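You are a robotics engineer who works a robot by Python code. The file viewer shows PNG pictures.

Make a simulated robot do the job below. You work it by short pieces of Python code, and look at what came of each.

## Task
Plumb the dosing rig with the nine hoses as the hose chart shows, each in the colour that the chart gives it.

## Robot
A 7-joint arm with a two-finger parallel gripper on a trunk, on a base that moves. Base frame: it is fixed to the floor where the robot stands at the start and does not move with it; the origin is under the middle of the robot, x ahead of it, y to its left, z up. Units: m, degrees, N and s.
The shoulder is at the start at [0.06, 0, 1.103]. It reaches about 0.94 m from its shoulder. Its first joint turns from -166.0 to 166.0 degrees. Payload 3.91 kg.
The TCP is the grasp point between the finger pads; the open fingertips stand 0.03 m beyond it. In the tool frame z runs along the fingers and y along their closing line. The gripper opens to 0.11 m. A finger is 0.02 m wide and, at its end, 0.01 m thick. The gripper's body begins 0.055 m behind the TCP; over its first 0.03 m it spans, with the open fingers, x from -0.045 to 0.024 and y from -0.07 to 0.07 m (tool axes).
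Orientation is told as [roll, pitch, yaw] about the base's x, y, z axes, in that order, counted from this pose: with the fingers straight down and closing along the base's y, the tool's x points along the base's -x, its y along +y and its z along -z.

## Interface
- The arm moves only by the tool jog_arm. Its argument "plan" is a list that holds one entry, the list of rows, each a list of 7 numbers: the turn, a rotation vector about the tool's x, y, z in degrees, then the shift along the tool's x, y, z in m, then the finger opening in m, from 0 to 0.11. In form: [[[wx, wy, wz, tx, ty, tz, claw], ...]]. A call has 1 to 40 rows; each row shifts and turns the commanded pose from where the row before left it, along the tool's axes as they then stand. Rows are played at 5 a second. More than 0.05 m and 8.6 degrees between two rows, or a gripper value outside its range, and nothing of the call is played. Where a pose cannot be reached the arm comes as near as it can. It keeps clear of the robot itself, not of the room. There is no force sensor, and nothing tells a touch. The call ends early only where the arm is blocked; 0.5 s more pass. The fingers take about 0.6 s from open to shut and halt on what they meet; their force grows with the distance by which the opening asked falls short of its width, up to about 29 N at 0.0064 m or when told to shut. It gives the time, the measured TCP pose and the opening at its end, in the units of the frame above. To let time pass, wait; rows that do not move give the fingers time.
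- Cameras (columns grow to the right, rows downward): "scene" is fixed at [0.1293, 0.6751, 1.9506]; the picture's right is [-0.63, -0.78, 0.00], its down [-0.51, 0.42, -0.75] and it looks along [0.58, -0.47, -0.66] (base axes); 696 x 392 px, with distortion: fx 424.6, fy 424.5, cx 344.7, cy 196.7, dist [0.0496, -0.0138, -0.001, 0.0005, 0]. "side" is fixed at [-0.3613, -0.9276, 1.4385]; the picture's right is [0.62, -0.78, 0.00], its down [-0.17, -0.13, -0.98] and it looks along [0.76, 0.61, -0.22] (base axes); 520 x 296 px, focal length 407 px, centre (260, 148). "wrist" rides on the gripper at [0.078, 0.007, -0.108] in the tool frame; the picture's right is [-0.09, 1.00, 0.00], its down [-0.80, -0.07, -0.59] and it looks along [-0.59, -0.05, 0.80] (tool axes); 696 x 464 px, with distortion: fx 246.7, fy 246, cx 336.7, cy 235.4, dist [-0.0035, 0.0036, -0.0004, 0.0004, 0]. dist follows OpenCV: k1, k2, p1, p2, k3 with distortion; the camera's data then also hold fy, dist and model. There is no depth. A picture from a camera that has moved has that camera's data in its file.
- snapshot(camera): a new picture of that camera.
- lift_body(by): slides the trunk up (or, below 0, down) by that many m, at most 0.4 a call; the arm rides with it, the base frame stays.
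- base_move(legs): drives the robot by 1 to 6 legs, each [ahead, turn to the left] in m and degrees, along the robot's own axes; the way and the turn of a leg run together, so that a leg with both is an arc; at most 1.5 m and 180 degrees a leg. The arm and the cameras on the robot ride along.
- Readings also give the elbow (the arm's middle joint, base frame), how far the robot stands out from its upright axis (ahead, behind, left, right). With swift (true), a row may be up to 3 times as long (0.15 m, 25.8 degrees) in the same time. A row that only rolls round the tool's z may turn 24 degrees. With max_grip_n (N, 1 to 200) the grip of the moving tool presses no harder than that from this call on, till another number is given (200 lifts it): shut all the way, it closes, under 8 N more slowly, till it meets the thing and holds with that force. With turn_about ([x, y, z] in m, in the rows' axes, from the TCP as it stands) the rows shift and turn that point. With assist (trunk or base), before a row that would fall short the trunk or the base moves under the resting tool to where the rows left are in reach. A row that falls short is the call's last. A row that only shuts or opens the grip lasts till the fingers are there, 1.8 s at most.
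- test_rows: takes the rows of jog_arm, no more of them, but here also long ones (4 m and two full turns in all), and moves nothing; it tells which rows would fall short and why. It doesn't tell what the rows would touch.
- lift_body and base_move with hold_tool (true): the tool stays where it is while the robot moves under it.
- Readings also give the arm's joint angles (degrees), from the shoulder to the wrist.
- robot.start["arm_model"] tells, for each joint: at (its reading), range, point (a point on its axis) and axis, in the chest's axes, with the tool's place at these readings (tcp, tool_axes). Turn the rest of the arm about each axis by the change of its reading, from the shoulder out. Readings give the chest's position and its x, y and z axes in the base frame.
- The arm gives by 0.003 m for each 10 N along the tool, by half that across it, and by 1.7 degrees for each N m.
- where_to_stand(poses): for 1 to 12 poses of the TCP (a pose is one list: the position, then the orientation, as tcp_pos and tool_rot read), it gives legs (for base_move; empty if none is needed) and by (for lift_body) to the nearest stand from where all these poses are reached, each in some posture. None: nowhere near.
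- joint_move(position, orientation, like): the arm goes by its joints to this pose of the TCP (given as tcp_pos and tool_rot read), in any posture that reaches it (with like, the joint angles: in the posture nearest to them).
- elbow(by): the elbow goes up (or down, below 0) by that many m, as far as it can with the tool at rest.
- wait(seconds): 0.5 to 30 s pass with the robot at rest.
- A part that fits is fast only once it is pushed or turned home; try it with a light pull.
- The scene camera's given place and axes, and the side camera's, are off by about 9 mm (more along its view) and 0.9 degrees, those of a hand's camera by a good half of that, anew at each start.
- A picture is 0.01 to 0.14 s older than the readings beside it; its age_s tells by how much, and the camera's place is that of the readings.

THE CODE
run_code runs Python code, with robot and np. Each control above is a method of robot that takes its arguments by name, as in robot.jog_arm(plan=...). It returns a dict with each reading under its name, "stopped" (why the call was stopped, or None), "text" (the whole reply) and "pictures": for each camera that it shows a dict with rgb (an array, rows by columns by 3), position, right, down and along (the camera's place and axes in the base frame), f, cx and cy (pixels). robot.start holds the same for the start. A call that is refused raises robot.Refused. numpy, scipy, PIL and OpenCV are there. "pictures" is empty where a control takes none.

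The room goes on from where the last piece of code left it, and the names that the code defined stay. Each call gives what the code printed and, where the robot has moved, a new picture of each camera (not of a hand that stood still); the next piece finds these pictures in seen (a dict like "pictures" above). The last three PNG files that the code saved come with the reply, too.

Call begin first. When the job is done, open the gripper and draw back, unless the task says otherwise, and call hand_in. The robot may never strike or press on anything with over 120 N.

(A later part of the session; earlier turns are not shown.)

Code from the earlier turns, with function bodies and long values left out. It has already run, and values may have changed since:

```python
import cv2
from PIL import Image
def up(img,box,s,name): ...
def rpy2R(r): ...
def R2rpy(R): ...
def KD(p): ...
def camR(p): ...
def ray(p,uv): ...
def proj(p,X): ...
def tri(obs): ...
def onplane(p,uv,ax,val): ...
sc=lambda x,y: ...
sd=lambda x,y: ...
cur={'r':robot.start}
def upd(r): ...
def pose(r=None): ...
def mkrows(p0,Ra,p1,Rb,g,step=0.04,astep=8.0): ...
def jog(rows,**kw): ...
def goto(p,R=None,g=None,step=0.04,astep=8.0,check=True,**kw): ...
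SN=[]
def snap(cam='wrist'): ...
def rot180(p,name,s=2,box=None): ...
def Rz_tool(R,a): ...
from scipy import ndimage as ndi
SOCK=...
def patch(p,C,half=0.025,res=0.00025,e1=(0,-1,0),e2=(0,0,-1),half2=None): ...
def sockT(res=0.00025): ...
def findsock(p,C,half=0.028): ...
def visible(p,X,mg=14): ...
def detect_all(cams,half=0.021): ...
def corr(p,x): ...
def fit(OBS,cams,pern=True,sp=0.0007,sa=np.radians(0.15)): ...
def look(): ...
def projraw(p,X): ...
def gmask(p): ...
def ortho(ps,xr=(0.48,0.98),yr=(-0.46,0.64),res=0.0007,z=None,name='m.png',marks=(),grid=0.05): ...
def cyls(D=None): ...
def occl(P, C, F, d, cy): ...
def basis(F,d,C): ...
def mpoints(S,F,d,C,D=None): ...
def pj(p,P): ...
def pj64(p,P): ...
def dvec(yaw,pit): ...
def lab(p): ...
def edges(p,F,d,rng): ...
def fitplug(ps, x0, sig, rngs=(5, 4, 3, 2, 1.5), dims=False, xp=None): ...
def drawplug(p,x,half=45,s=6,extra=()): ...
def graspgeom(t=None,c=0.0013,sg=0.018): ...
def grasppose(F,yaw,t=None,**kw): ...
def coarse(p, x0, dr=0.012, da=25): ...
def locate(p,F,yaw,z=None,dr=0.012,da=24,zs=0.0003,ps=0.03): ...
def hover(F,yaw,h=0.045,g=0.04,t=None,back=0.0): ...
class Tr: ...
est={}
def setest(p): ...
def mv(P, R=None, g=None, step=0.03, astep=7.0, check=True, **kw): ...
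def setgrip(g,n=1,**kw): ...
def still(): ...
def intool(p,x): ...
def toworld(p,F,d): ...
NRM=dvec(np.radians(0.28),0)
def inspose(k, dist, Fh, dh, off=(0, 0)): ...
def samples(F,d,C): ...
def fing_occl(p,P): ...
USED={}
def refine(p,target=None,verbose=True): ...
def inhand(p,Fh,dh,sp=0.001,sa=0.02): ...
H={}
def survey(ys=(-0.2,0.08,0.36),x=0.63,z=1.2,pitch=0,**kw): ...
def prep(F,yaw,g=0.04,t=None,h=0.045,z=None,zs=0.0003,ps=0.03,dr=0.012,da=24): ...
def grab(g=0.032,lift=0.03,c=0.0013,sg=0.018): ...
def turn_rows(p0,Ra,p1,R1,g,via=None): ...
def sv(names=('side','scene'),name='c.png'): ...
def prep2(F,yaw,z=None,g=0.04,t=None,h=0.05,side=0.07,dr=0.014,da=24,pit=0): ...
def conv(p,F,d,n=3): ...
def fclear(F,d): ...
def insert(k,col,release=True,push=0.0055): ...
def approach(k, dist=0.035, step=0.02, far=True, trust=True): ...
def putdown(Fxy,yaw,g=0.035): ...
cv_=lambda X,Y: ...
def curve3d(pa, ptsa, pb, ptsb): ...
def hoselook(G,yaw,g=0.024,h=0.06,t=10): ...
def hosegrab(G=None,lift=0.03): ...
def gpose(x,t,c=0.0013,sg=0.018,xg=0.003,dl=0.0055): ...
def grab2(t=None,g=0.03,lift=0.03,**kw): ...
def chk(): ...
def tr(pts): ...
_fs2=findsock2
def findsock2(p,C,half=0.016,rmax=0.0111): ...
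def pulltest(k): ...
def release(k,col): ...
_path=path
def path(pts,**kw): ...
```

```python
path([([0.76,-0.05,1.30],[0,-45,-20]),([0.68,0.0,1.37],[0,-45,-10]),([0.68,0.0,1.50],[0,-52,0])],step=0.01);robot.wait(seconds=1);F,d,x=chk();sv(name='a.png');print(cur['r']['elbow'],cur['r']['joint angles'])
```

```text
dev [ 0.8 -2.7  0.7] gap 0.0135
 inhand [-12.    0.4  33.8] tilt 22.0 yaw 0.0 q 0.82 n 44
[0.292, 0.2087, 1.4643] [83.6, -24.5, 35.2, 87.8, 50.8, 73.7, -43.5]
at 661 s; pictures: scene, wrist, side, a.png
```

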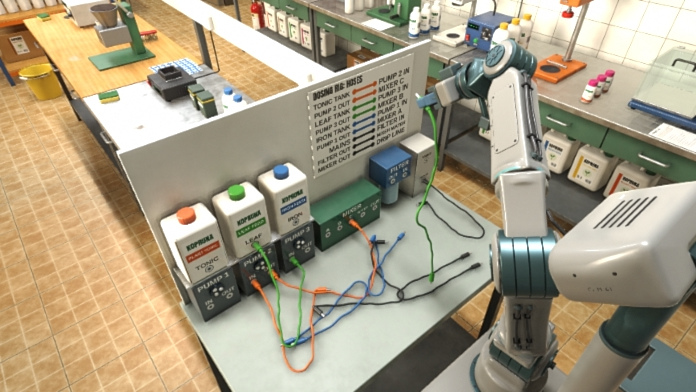

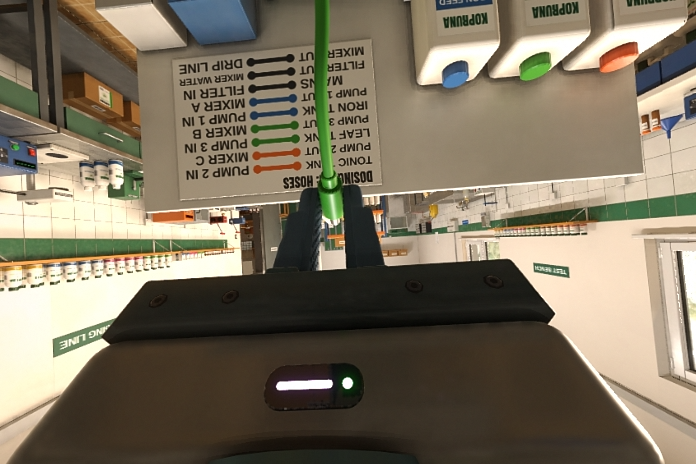

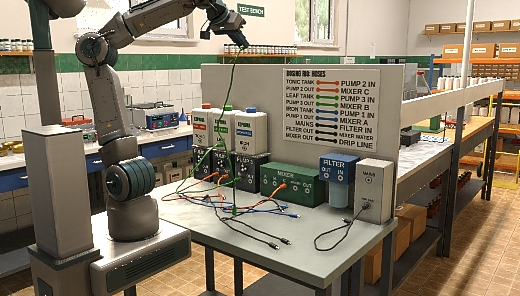

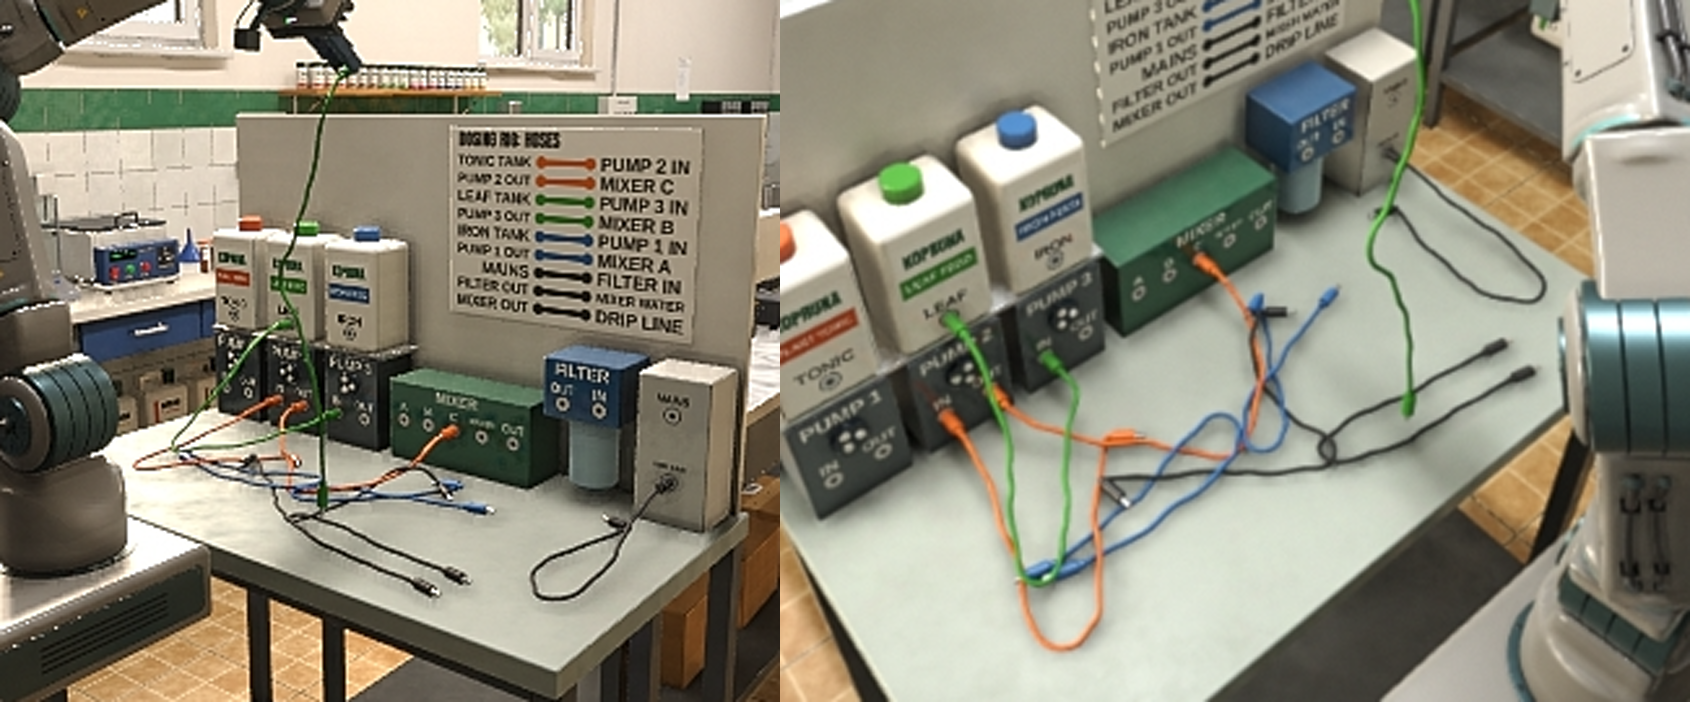

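```python
H['F'],H['d'],x=conv(look(),F,d)
path([([0.79,-0.19,1.50],[0,-50,0])],step=0.012);robot.wait(seconds=2)
path([([0.79,-0.17,1.45],[0,-48,5]),([0.79,-0.07,1.38],[0,-42,20]),([0.80,0.05,1.24],[0,-32,30]),([0.83,0.13,1.06],[0,-22,20]),([0.85,0.14,0.98],[0,-21,5])],step=0.015);sv(name='c.png')
```

```text
conv [-8.3  0.9 28.2] tilt 21.2 yaw -0.2 q 0.86 n 46 clear -2.2
at 679 s; pictures: scene, wrist, side, c.png
```

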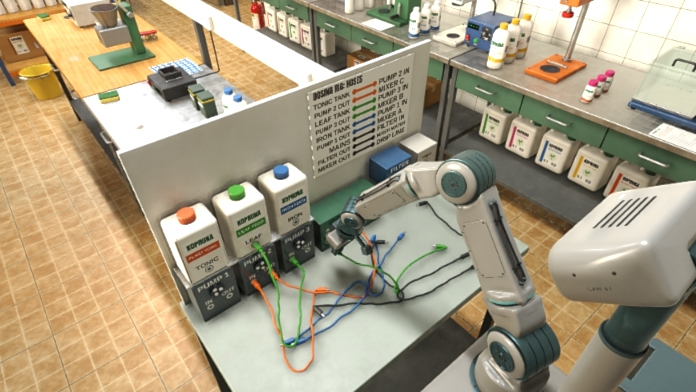

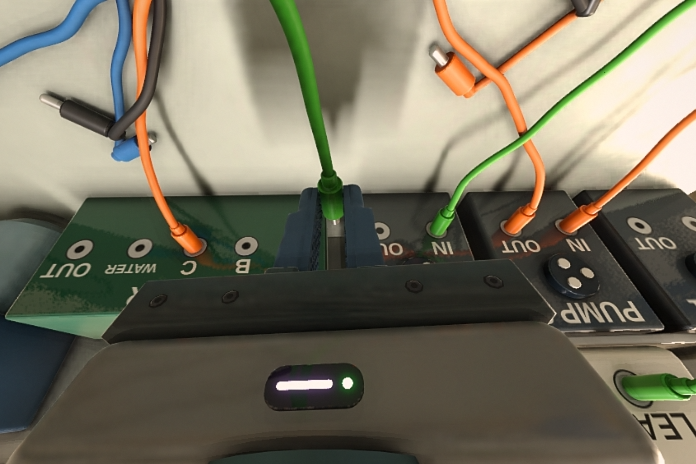

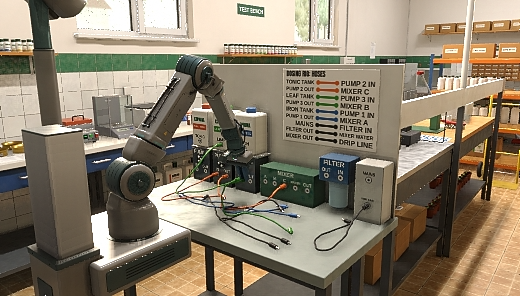

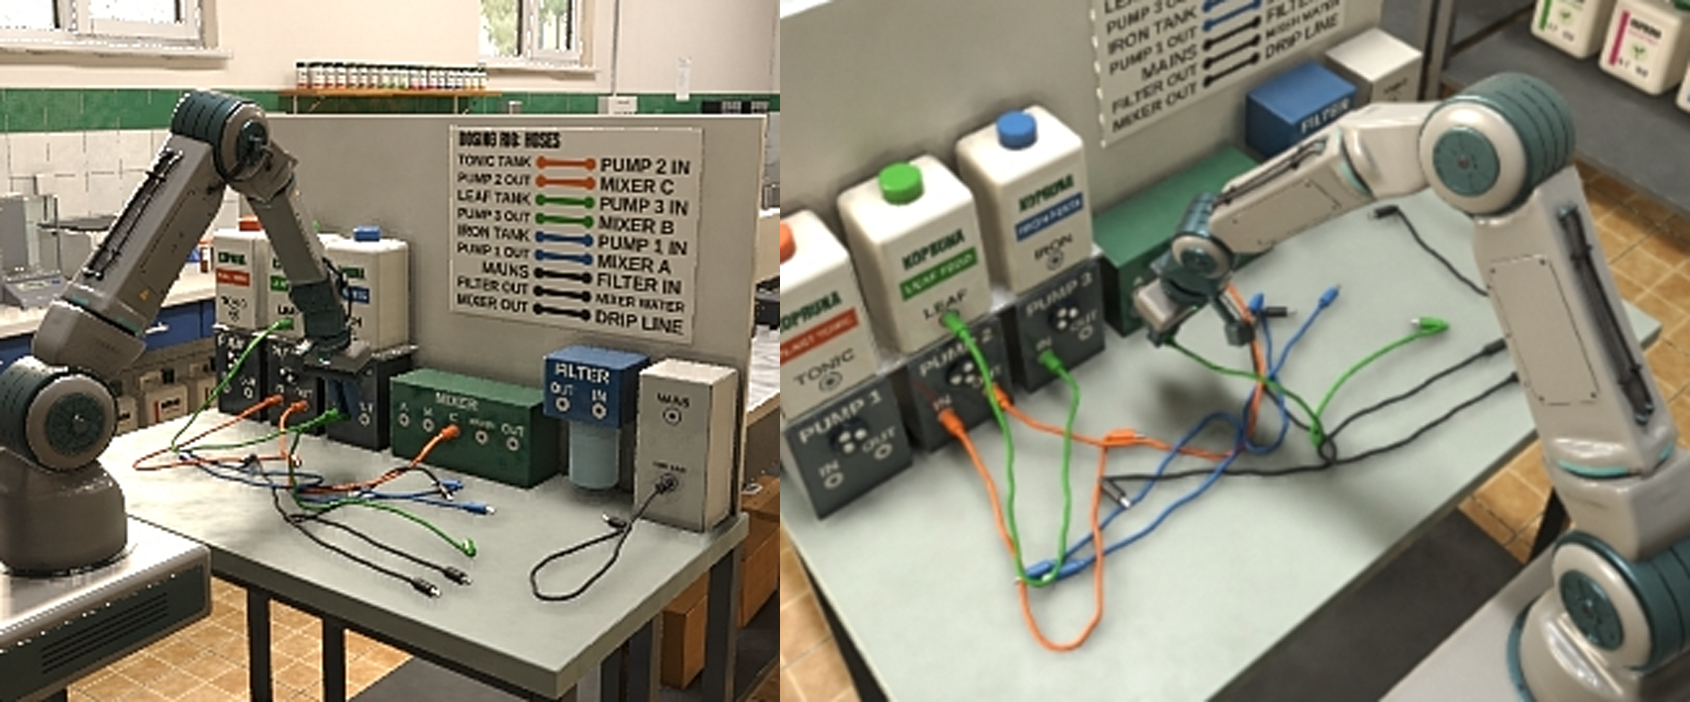

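```python
H['F']=np.array([-0.012,0.0004,0.034])
path([([0.82,0.20,1.08],[0,-25,35]),([0.80,0.29,1.13],[0,-28,50])],step=0.012);sv(name='a.png')
path([([0.80,0.33,1.17],[0,-28,50])],step=0.008);sv(name='c.png')
```

```text
at 686 s; pictures: scene, wrist, side, a.png, c.png
```

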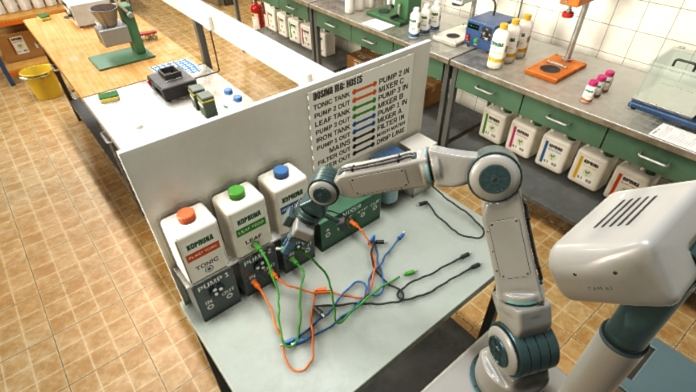

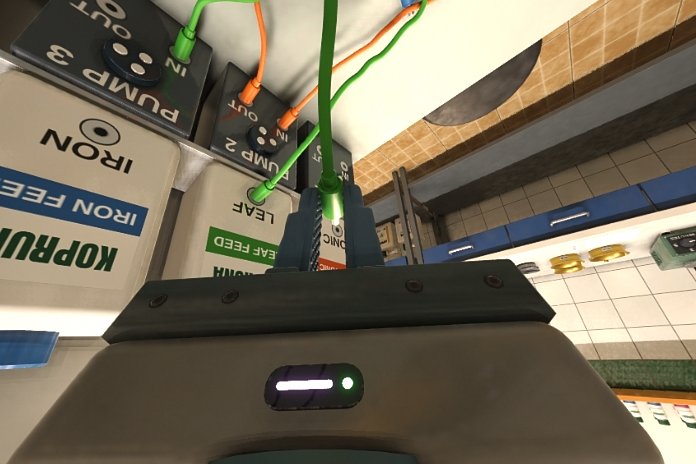

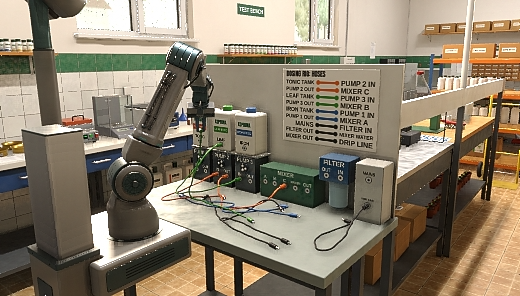

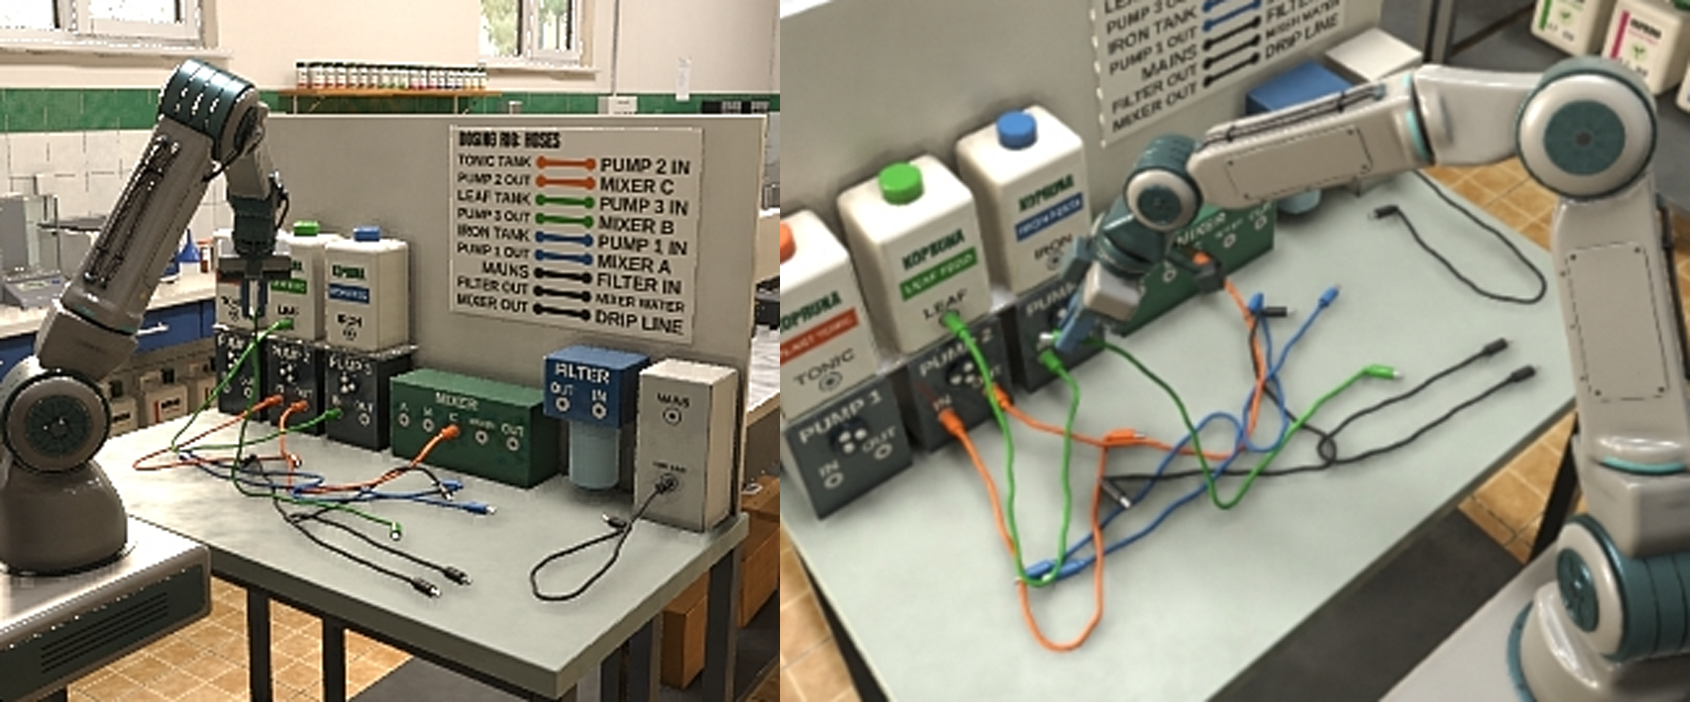

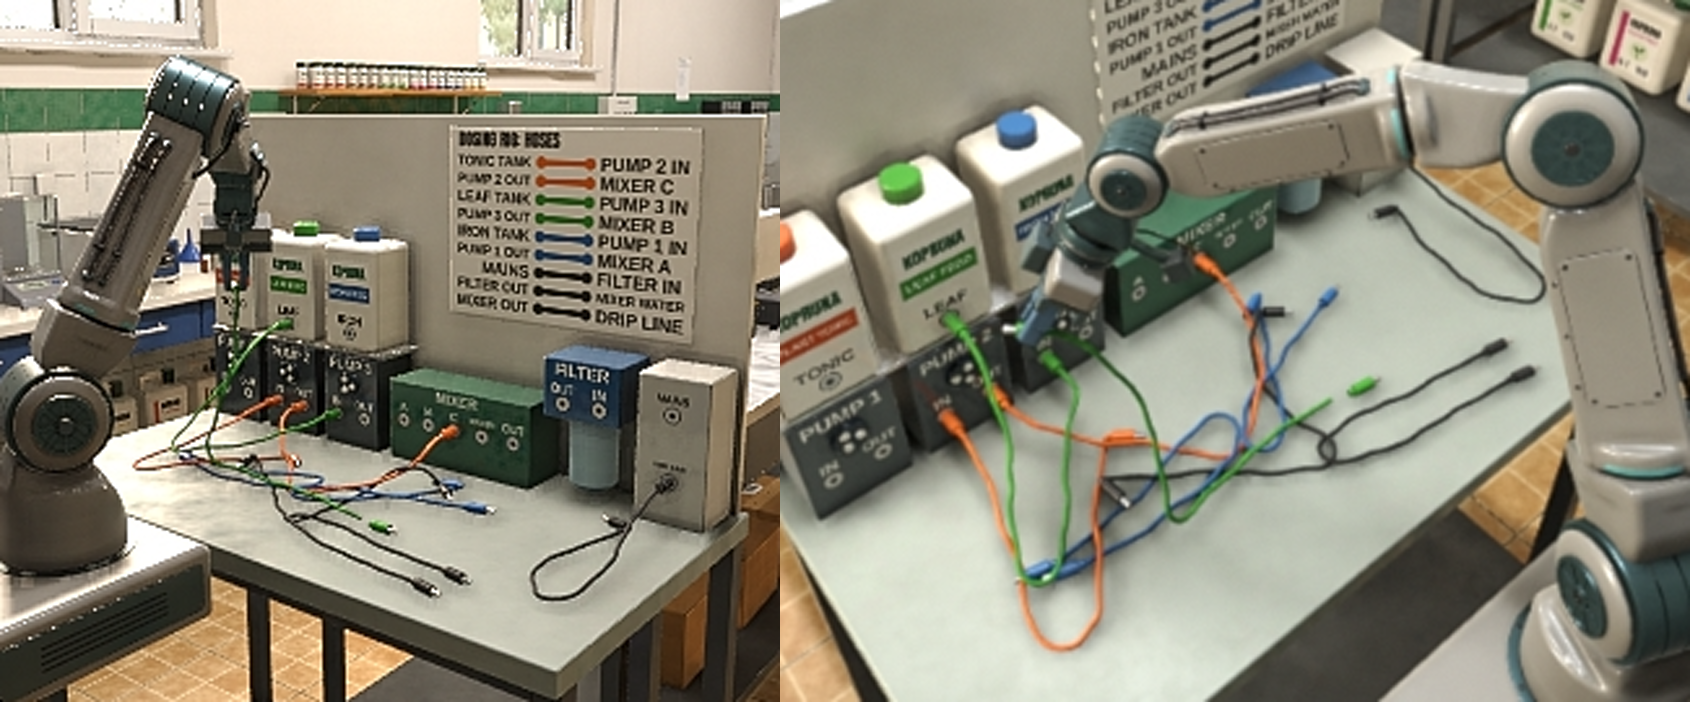

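```python
robot.wait(seconds=1);a=snap('side');b=snap('scene')
Image.fromarray(np.hstack([cv2.resize(a['rgb'][195:245,215:285],None,fx=10,fy=10,interpolation=cv2.INTER_CUBIC),cv2.resize(b['rgb'][250:300,370:440],None,fx=10,fy=10,interpolation=cv2.INTER_CUBIC)])).save('a.png')
```

```text
at 688 s; pictures: scene, wrist, side, a.png
```

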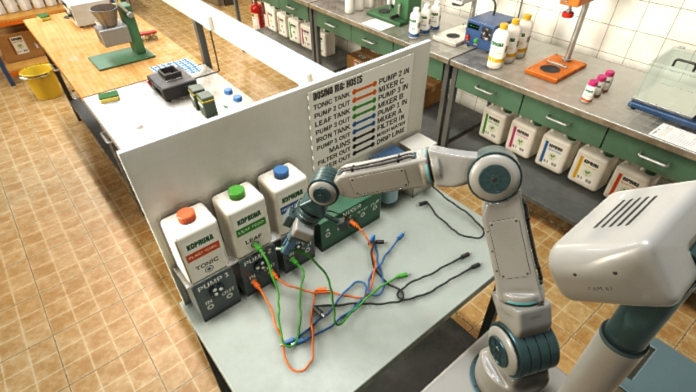

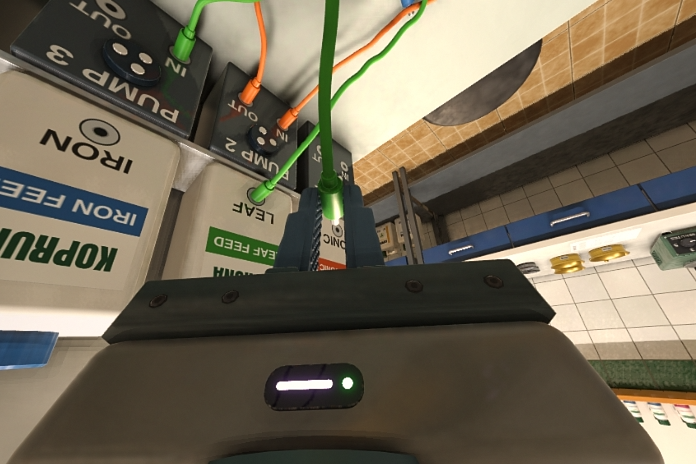

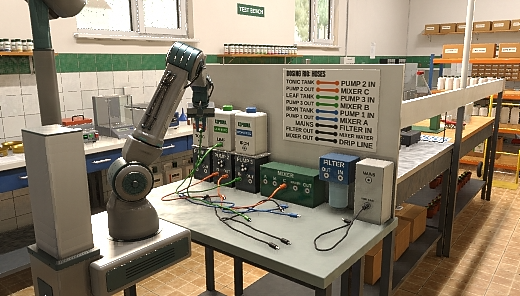

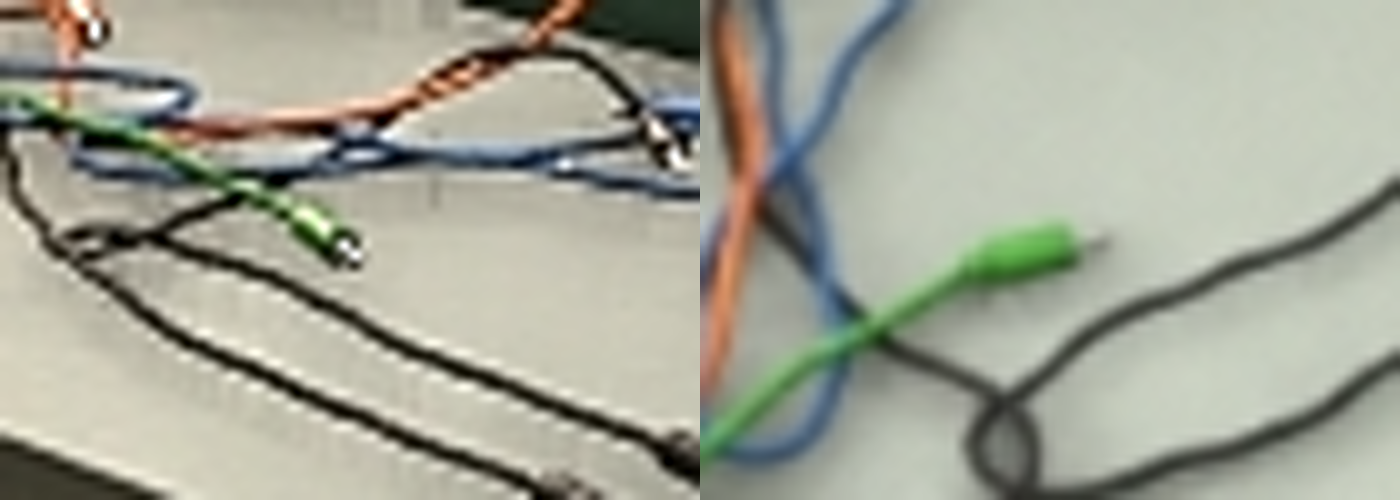

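```python
path([([0.82,0.20,1.06],[0,-25,25]),([0.85,0.14,0.98],[0,-21,5])],step=0.015)
putdown([0.895,0.135],5)
q=prep([0.895,0.135],5,ps=0.1)
if q>0.6 and abs(np.degrees(H['x'][4]))<5 and grab():
    approach('p3out');sv(name='c.png')
```

```text
plug [0.8945 0.1277 0.8683] [-16.5342  -4.3892] q 0.98 n 58 [1.5, 37.2, 8.8, 108.5, -37.4, 8.0, 35.2]
 before closing [-13.   -0.4  35.7] [-0.8427 -0.002   0.5383] q 0.96
 inhand [-13.1   0.4  35.1] tilt 32.4 yaw -0.1 q 0.97 n 39
 gap 0.0134 0.0134
 conv [-12.6   0.4  34.5] tilt 32.4 yaw -0.1 q 0.92 n 39 clear 4.6
 refine [-1.6 -0.1  0.6] [0.05 0.   0.13] [('p3out', 0.25), ('A', 0.23), ('B', 0.12), ('W', 0.11)]
 conv [-11.6   0.2  32.7] tilt 30.1 yaw -1.6 q 0.77 n 40 clear 2.7
 use [-12.8   0.2  34.8] F0 [-13.    0.2  35.7]
at 707 s; pictures: scene, wrist, side, a.png, b.png, c.png
```

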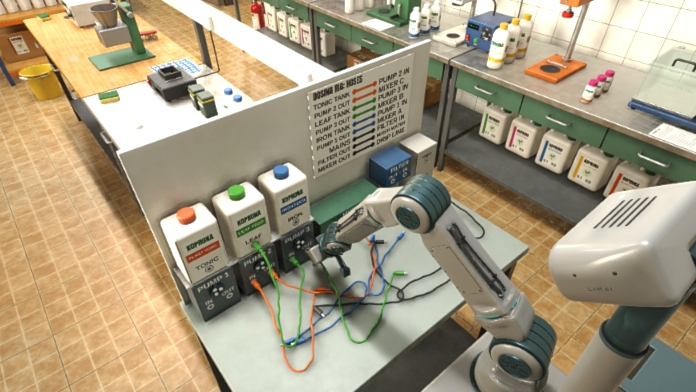

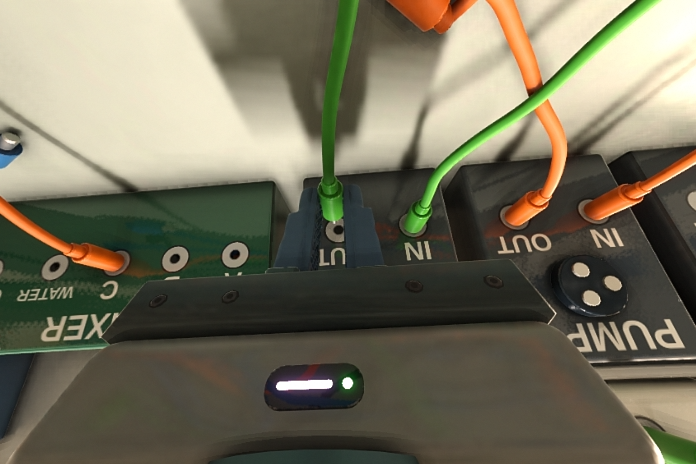

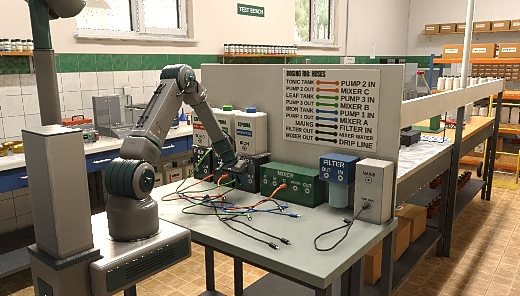

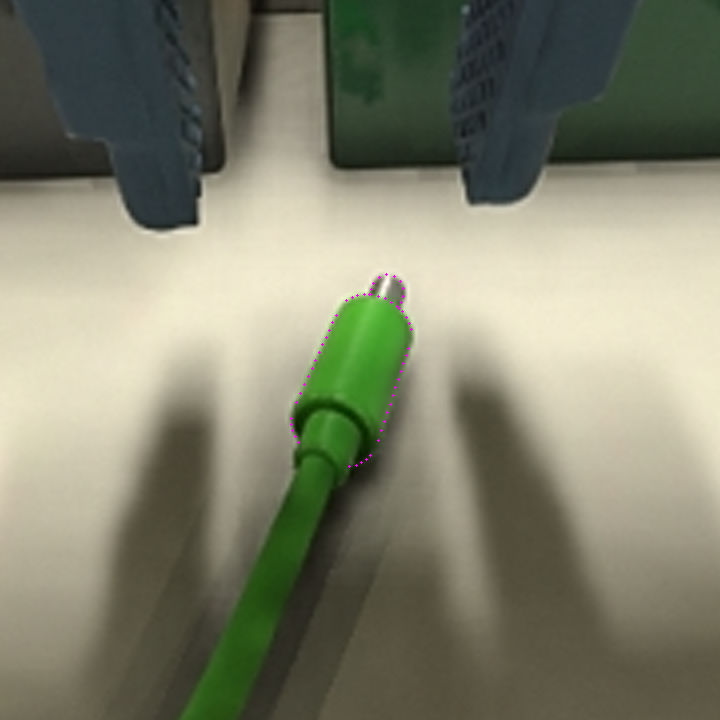

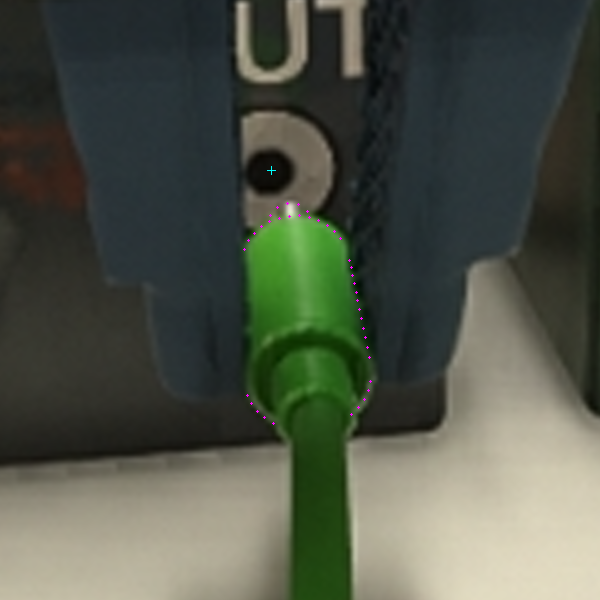

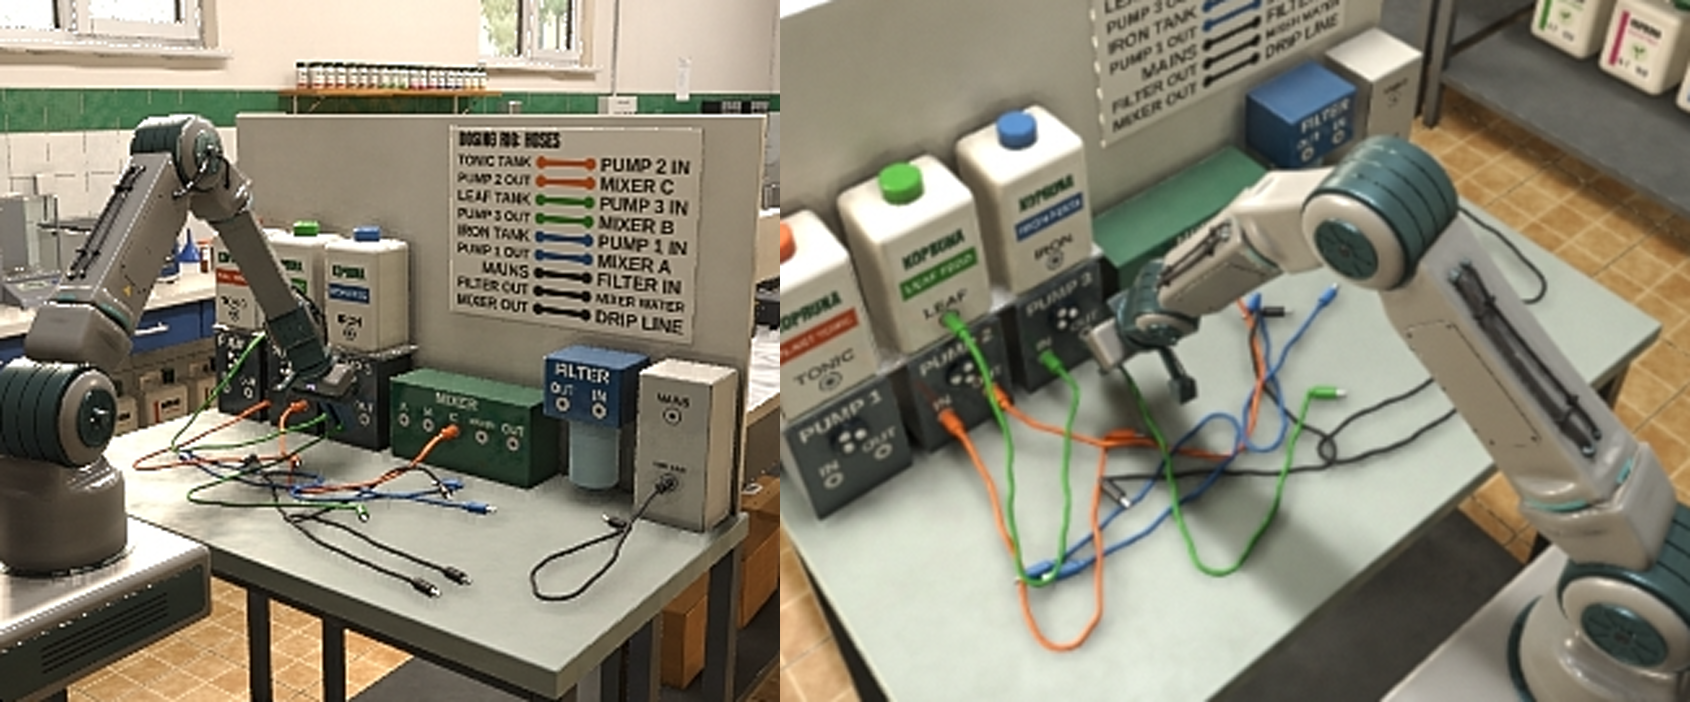

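```python
def lshift(pa,pb):
    A,B=[cv2.resize(p['rgb'][220:258,324:345].astype(np.float32).mean(2),None,fx=4,fy=4,interpolation=cv2.INTER_CUBIC) for p in (pa,pb)]
    m=cv2.matchTemplate(A,B[24:-24,8:-8],cv2.TM_CCOEFF_NORMED);j,i=np.unravel_index(m.argmax(),m.shape)
    return (j-24)/4,(i-8)/4,float(m.max())
def insert(k,col,push=0.0058):
    F=H['F1'].copy();d=H['d1'].copy();d[1]*=0.3;H['F']=F;H['d']=d
    P,R=inspose(k,0.019,F,d);mv(P,R,step=0.01)
    p=still();q=refine(p,k);setest(q);F2,d2,x=inhand(q,F,d,sp=0.0004);F=(F+F2)/2;ims=[drawplug(q,x,45,5,[SOCK[k]])]
    P,R=inspose(k,0.0155,F,d);mv(P,R)
    def at(dist,step=0.003):
        P,R=inspose(k,dist,F,d);mv(P,R,step=step)
        p=still();q=refine(p,verbose=False);x,qq,n=fitplug([q],toworld(q,F,d),[.0004,.0004,.0004,.01,.02],rngs=(4,3,2,1.5))
        e=(x[:3]-SOCK[k])*1000;print('  cmd %.1f face'%(dist*1000),np.round(e,1),np.round(np.degrees(x[3:]),1),'q %.2f'%qq,np.round((intool(q,x)[0]-F)*1000,1));return e,q,x
    e,q,x=at(0.006);ims.append(drawplug(q,x,45,5,[SOCK[k]]))
    ok=False
    if e[0]>-10.3:
        cl=fclear(F,d)
        if cl<0.0015:
            e,q,x=at(max(0.0,-cl-0.001));dist=-e[0]/1000
            P,R=inspose(k,dist,F,d);mv(P,R);setgrip(0.024)
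            bk=0.0045-cl;mv(est['P']-bk*NRM);setgrip(0.0);p=still();q=refine(p,verbose=False);setest(q)
            F,d,x=inhand(q,F+bk*d,d,sp=0.0007);print('  regripped, face',np.round((x[:3]-SOCK[k])*1000,1));ims.append(drawplug(q,x,45,5,[SOCK[k]]))
        e,q,x=at(-push)
        if e[0]<-1.3: e,q,x=at(-push-0.002)
        ims.append(drawplug(q,x,45,5,[SOCK[k]]))
        if e[0]>-1.8:
            qa=q;e,q,x=at(0.0024);sh=lshift(qa,q);print('  label shift',sh);ok=abs(sh[0])<=0.75
            P,R=inspose(k,-0.0005,F,d);mv(P,R)
    H['F']=F;H['d']=d
    if ok:
        setgrip(0.03);mv(est['P']+[-0.02,0,0.04],step=0.015)
        p=still();q=refine(p,verbose=False);x,qq,n=fitplug([q],np.r_[SOCK[k],0.005,0],[.002,.0005,.0002,.05,.03],rngs=(4,3,2,1.5))
        print('  released: face',np.round((x[:3]-SOCK[k])*1000,1),np.round(np.degrees(x[3:]),1),'q %.2f'%qq);ims.append(drawplug(q,x,45,5,[SOCK[k]]))
        USED[k]=col
    Image.fromarray(np.hstack(ims)).save('c.png');print('insert',k,ok);return ok
def dtool(t): return np.array([-np.cos(np.radians(t)),0,np.sin(np.radians(t))])
H['F1']=np.array([-0.0128,0.0004,0.0349]);H['d1']=dtool(32)
if insert('p3out','green'): SV=survey(x=0.66)
```

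```text
refine [-0.5 -0.6 -0.2] [0.12 0.02 0.14] [('p3out', 0.98), ('A', 0.09), ('B', 0.1), ('W', 0.1)]
 inhand [-12.8   0.2  34.6] tilt 28.8 yaw -0.4 q 0.80 n 41
  cmd 6.0 face [-6.9  0.2 -0.5] [-0.3  2.6] q 0.69 [ 0.1 -0.1 -0.3]
  cmd -5.8 face [ 0.6  0.  -0.2] [-0.1  2. ] q 0.68 [ 0.1 -0.1 -0.3]
  cmd 2.4 face [ 0.6  0.  -0.3] [-0.1  2.9] q 0.69 [ 0.1 -0.  -0.3]
  label shift (np.float64(-0.25), np.float64(-0.25), 0.9911448359489441)
  released: face [-0.3  0.1  0.1] [-0.3  2.2] q 0.86
insert p3out True
at 725 s; pictures: scene, wrist, side, c.png, m.png
```

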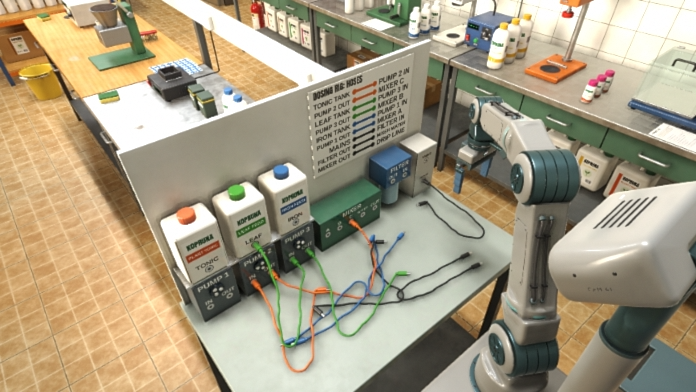

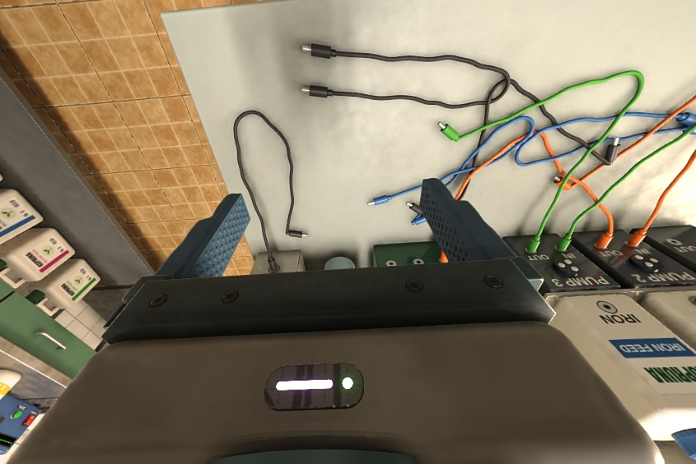

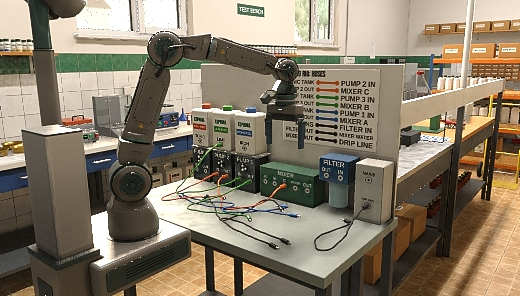

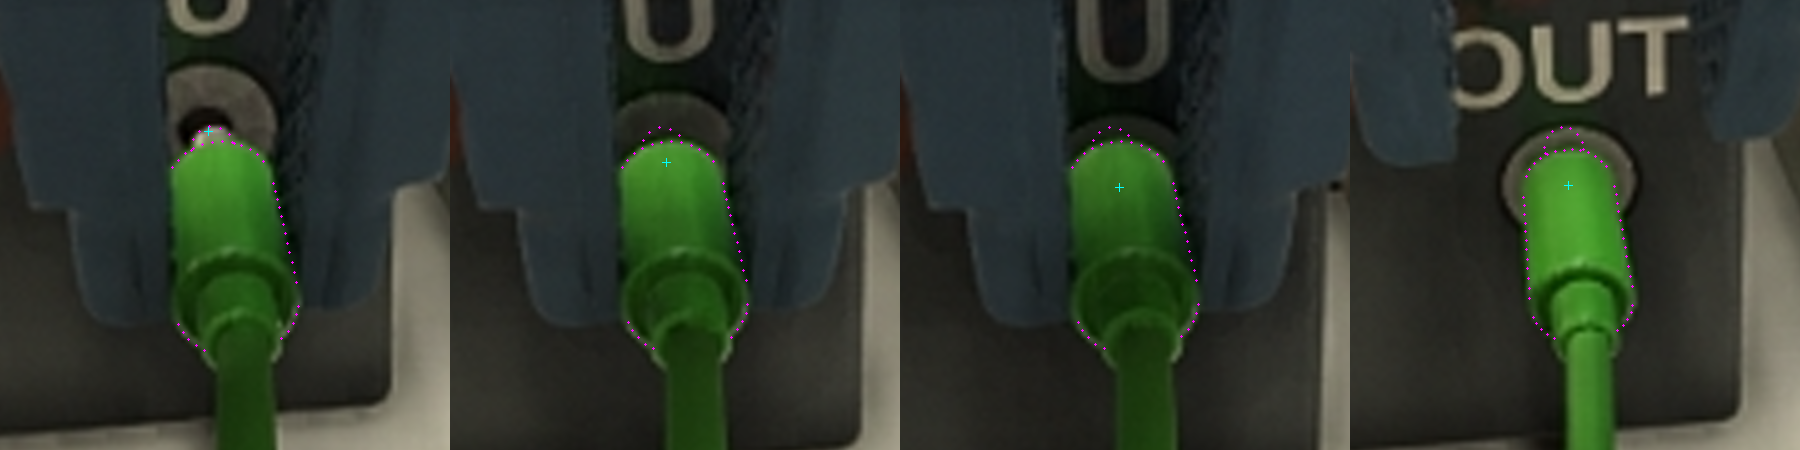

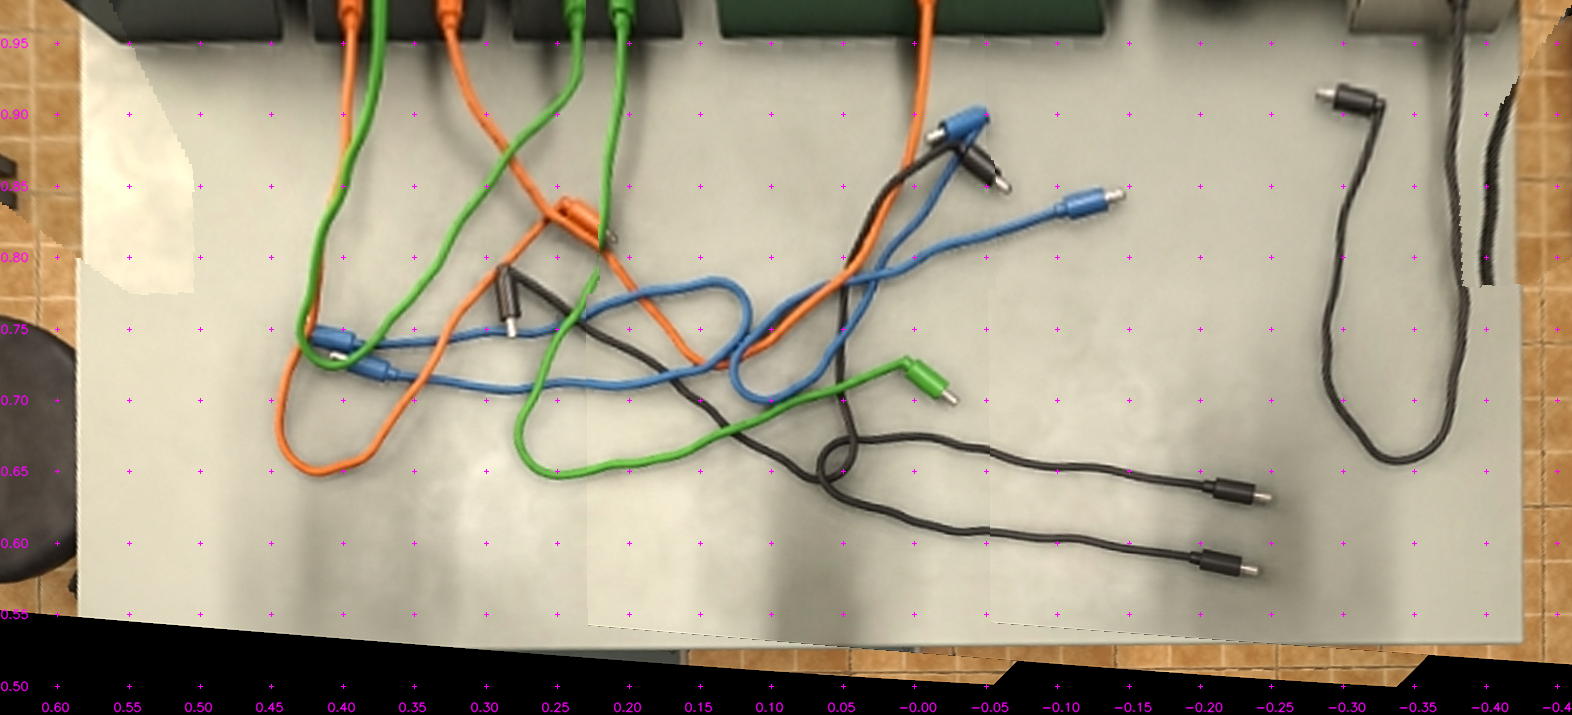

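```python
goto([0.70,-0.05,1.08],[0,-15,-70],g=0.04)
q=prep([0.706,-0.02],-130,ps=0.08)
if q>0.6 and abs(np.degrees(H['x'][4]))<6 and grab():
    path([([0.72,-0.01,1.0],[0,-28,-90]),([0.80,0.03,1.02],[0,-28,-30]),([0.84,0.05,0.99],[0,-28,0])],step=0.015)
    approach('B');sv(name='c.png')
```

```text
plug [ 0.7025 -0.0187  0.8682] [-128.9527   -0.4217] q 0.85 n 58 [-14.3, 39.4, -19.2, 106.4, -12.4, 53.9, 136.0]
 before closing [-11.8  -0.4  34.7] [-0.8935 -0.0008  0.449 ] q 0.86
 inhand [-11.7   0.4  34.2] tilt 25.7 yaw 0.5 q 0.83 n 42
 gap 0.0132 0.0137
 conv [-11.3   0.4  33.3] tilt 25.6 yaw 0.1 q 0.95 n 42 clear 2.7
 refine [-1.3  0.2  1.3] [-0.1  -0.02 -0.01] [('B', 0.12), ('W', 0.23), ('MO', 0.06)]
 conv [-9.5  0.6 30.6] tilt 25.7 yaw -0.0 q 0.95 n 43 clear -0.2
  depth differs by 0.004785475557703876
 use [-10.6   0.5  32.4] F0 [-11.8   0.2  34.7]
at 744 s; pictures: scene, wrist, side, a.png, b.png, c.png
```

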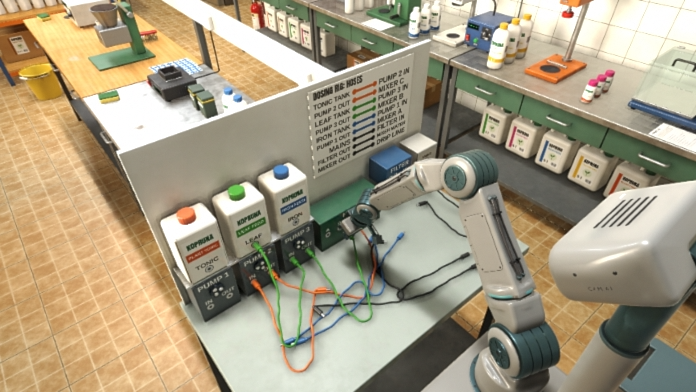

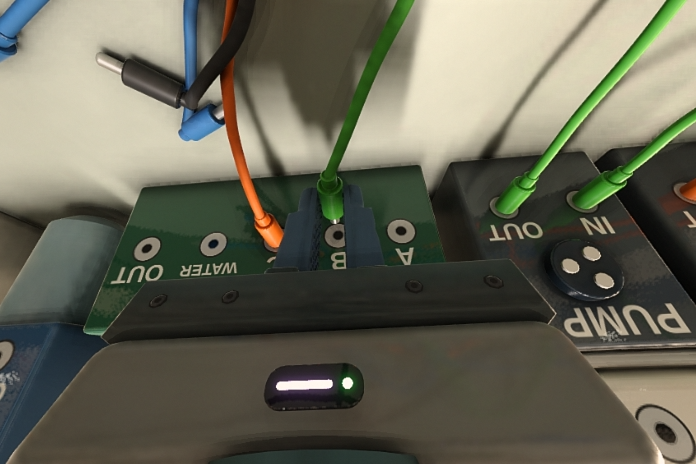

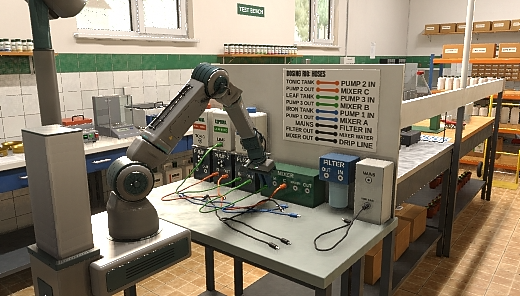

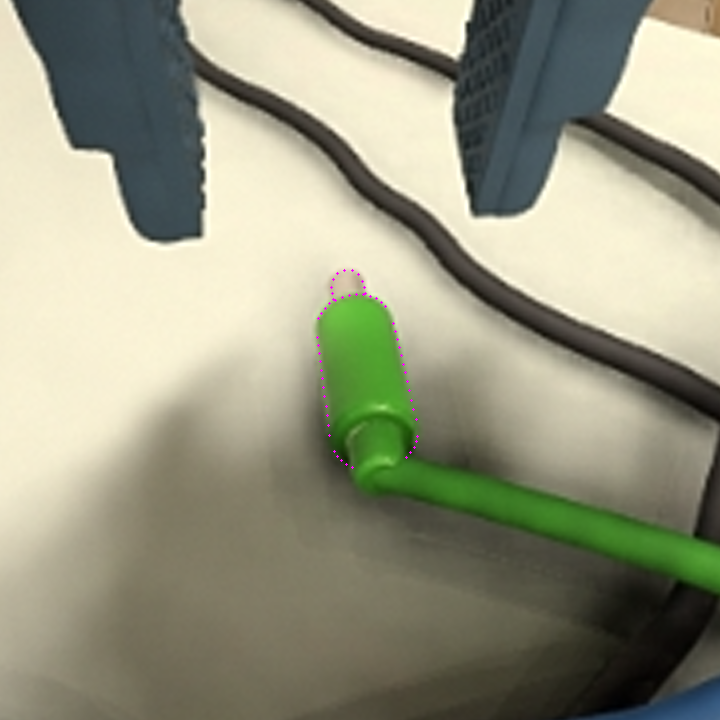

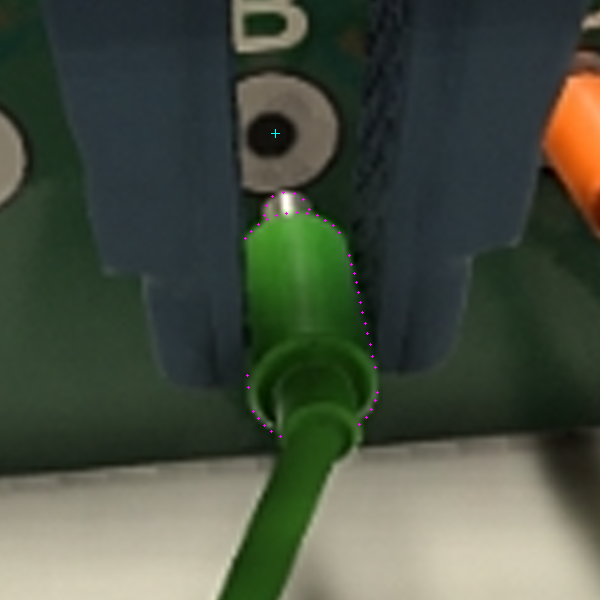

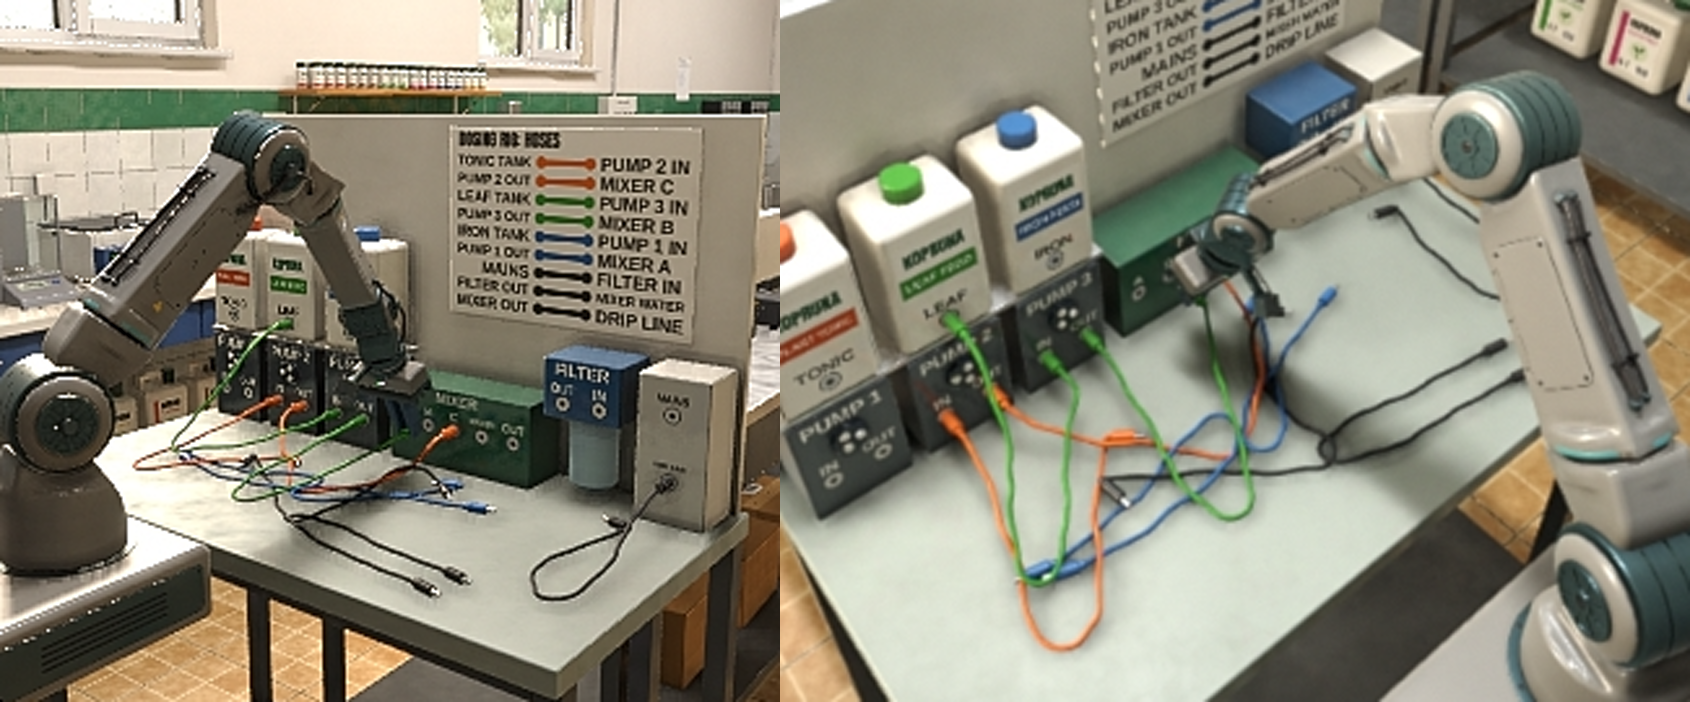

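```python
gg=np.arange(-46,47)*0.00025;rr=np.hypot(*np.meshgrid(gg,gg));prof=[]
for p in SN[-260:]:
    if p.get('cam')!='wrist' or 'Rt' not in p: continue
    for k in ('A','W','MO','p1out','p1in'):
        C=SOCK[k];c=(C-p['position'])
        if np.linalg.norm(c)<0.2 and c[0]/np.linalg.norm(c)>0.72 and visible(p,C,1) or (np.linalg.norm(c)<0.2 and c[0]/np.linalg.norm(c)>0.72 and 10<proj(p,C)[1]<240 and 20<proj(p,C)[0]<670 and abs(proj(p,C)[0]-333)>65):
            X,s_=_fs2(p,C)
            if s_>0.8:
                g=patch(p,X,0.0115).astype(np.float32).mean(2);g/=np.median(g[(rr>0.0055)&(rr<0.008)]);prof.append(ndi.mean(g,np.round(rr/0.00025).astype(int),np.arange(47)))
pr=np.median(prof,0);print(len(prof),pr.round(2))
T=np.interp(rr/0.00025,np.arange(47),pr).astype(np.float32)
p=look();q=refine(p,'B');setest(q)
H['F1']=np.array([-0.0117,0.0004,0.0340]);H['d1']=dtool(25.7)
if insert('B','green'): SV=survey(x=0.66)
```

```text
17 [0.15 0.15 0.15 0.16 0.15 0.15 0.16 0.16 0.16 0.15 0.14 0.12 0.11 0.13 0.2  0.32 0.49 0.67 0.83 0.92 0.98 1.01 1.02 1.01 1.01 1.   1.   1.   1.
 1.   1.   1.   1.   1.   1.   1.   1.01 1.02 1.04 1.05 1.02 0.91 0.74 0.52 0.34 0.22 0.19]
 refine [-0.4 -0.4  1.1] [-0.03 -0.03 -0.07] [('B', 0.02), ('W', 0.04), ('MO', 0.03)]
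 refine [-0.5  0.1 -0.1] [ 0.01  0.01 -0.03] [('B', 0.02), ('W', 0.05), ('MO', 0.04)]
 inhand [-11.6   0.3  33.9] tilt 24.8 yaw 0.4 q 0.84 n 43
  cmd 6.0 face [-7.9 -0.2 -0.4] [ 0.6 -0. ] q 0.77 [ 0.  -0.1 -0.1]
  cmd -5.8 face [ 1.5 -0.1 -0.4] [0.2 1.1] q 0.78 [ 0.1 -0.  -0.3]
  cmd 2.4 face [ 1.4 -0.1 -0.4] [0.4 2.3] q 0.73 [ 0.1 -0.  -0.3]
  label shift (np.float64(-0.5), np.float64(0.0), 0.9803836345672607)
  released: face [ 0. -0.  0.] [-0.3 -1.8] q 0.79
insert B True
at 763 s; pictures: scene, wrist, side, c.png, m.png
```

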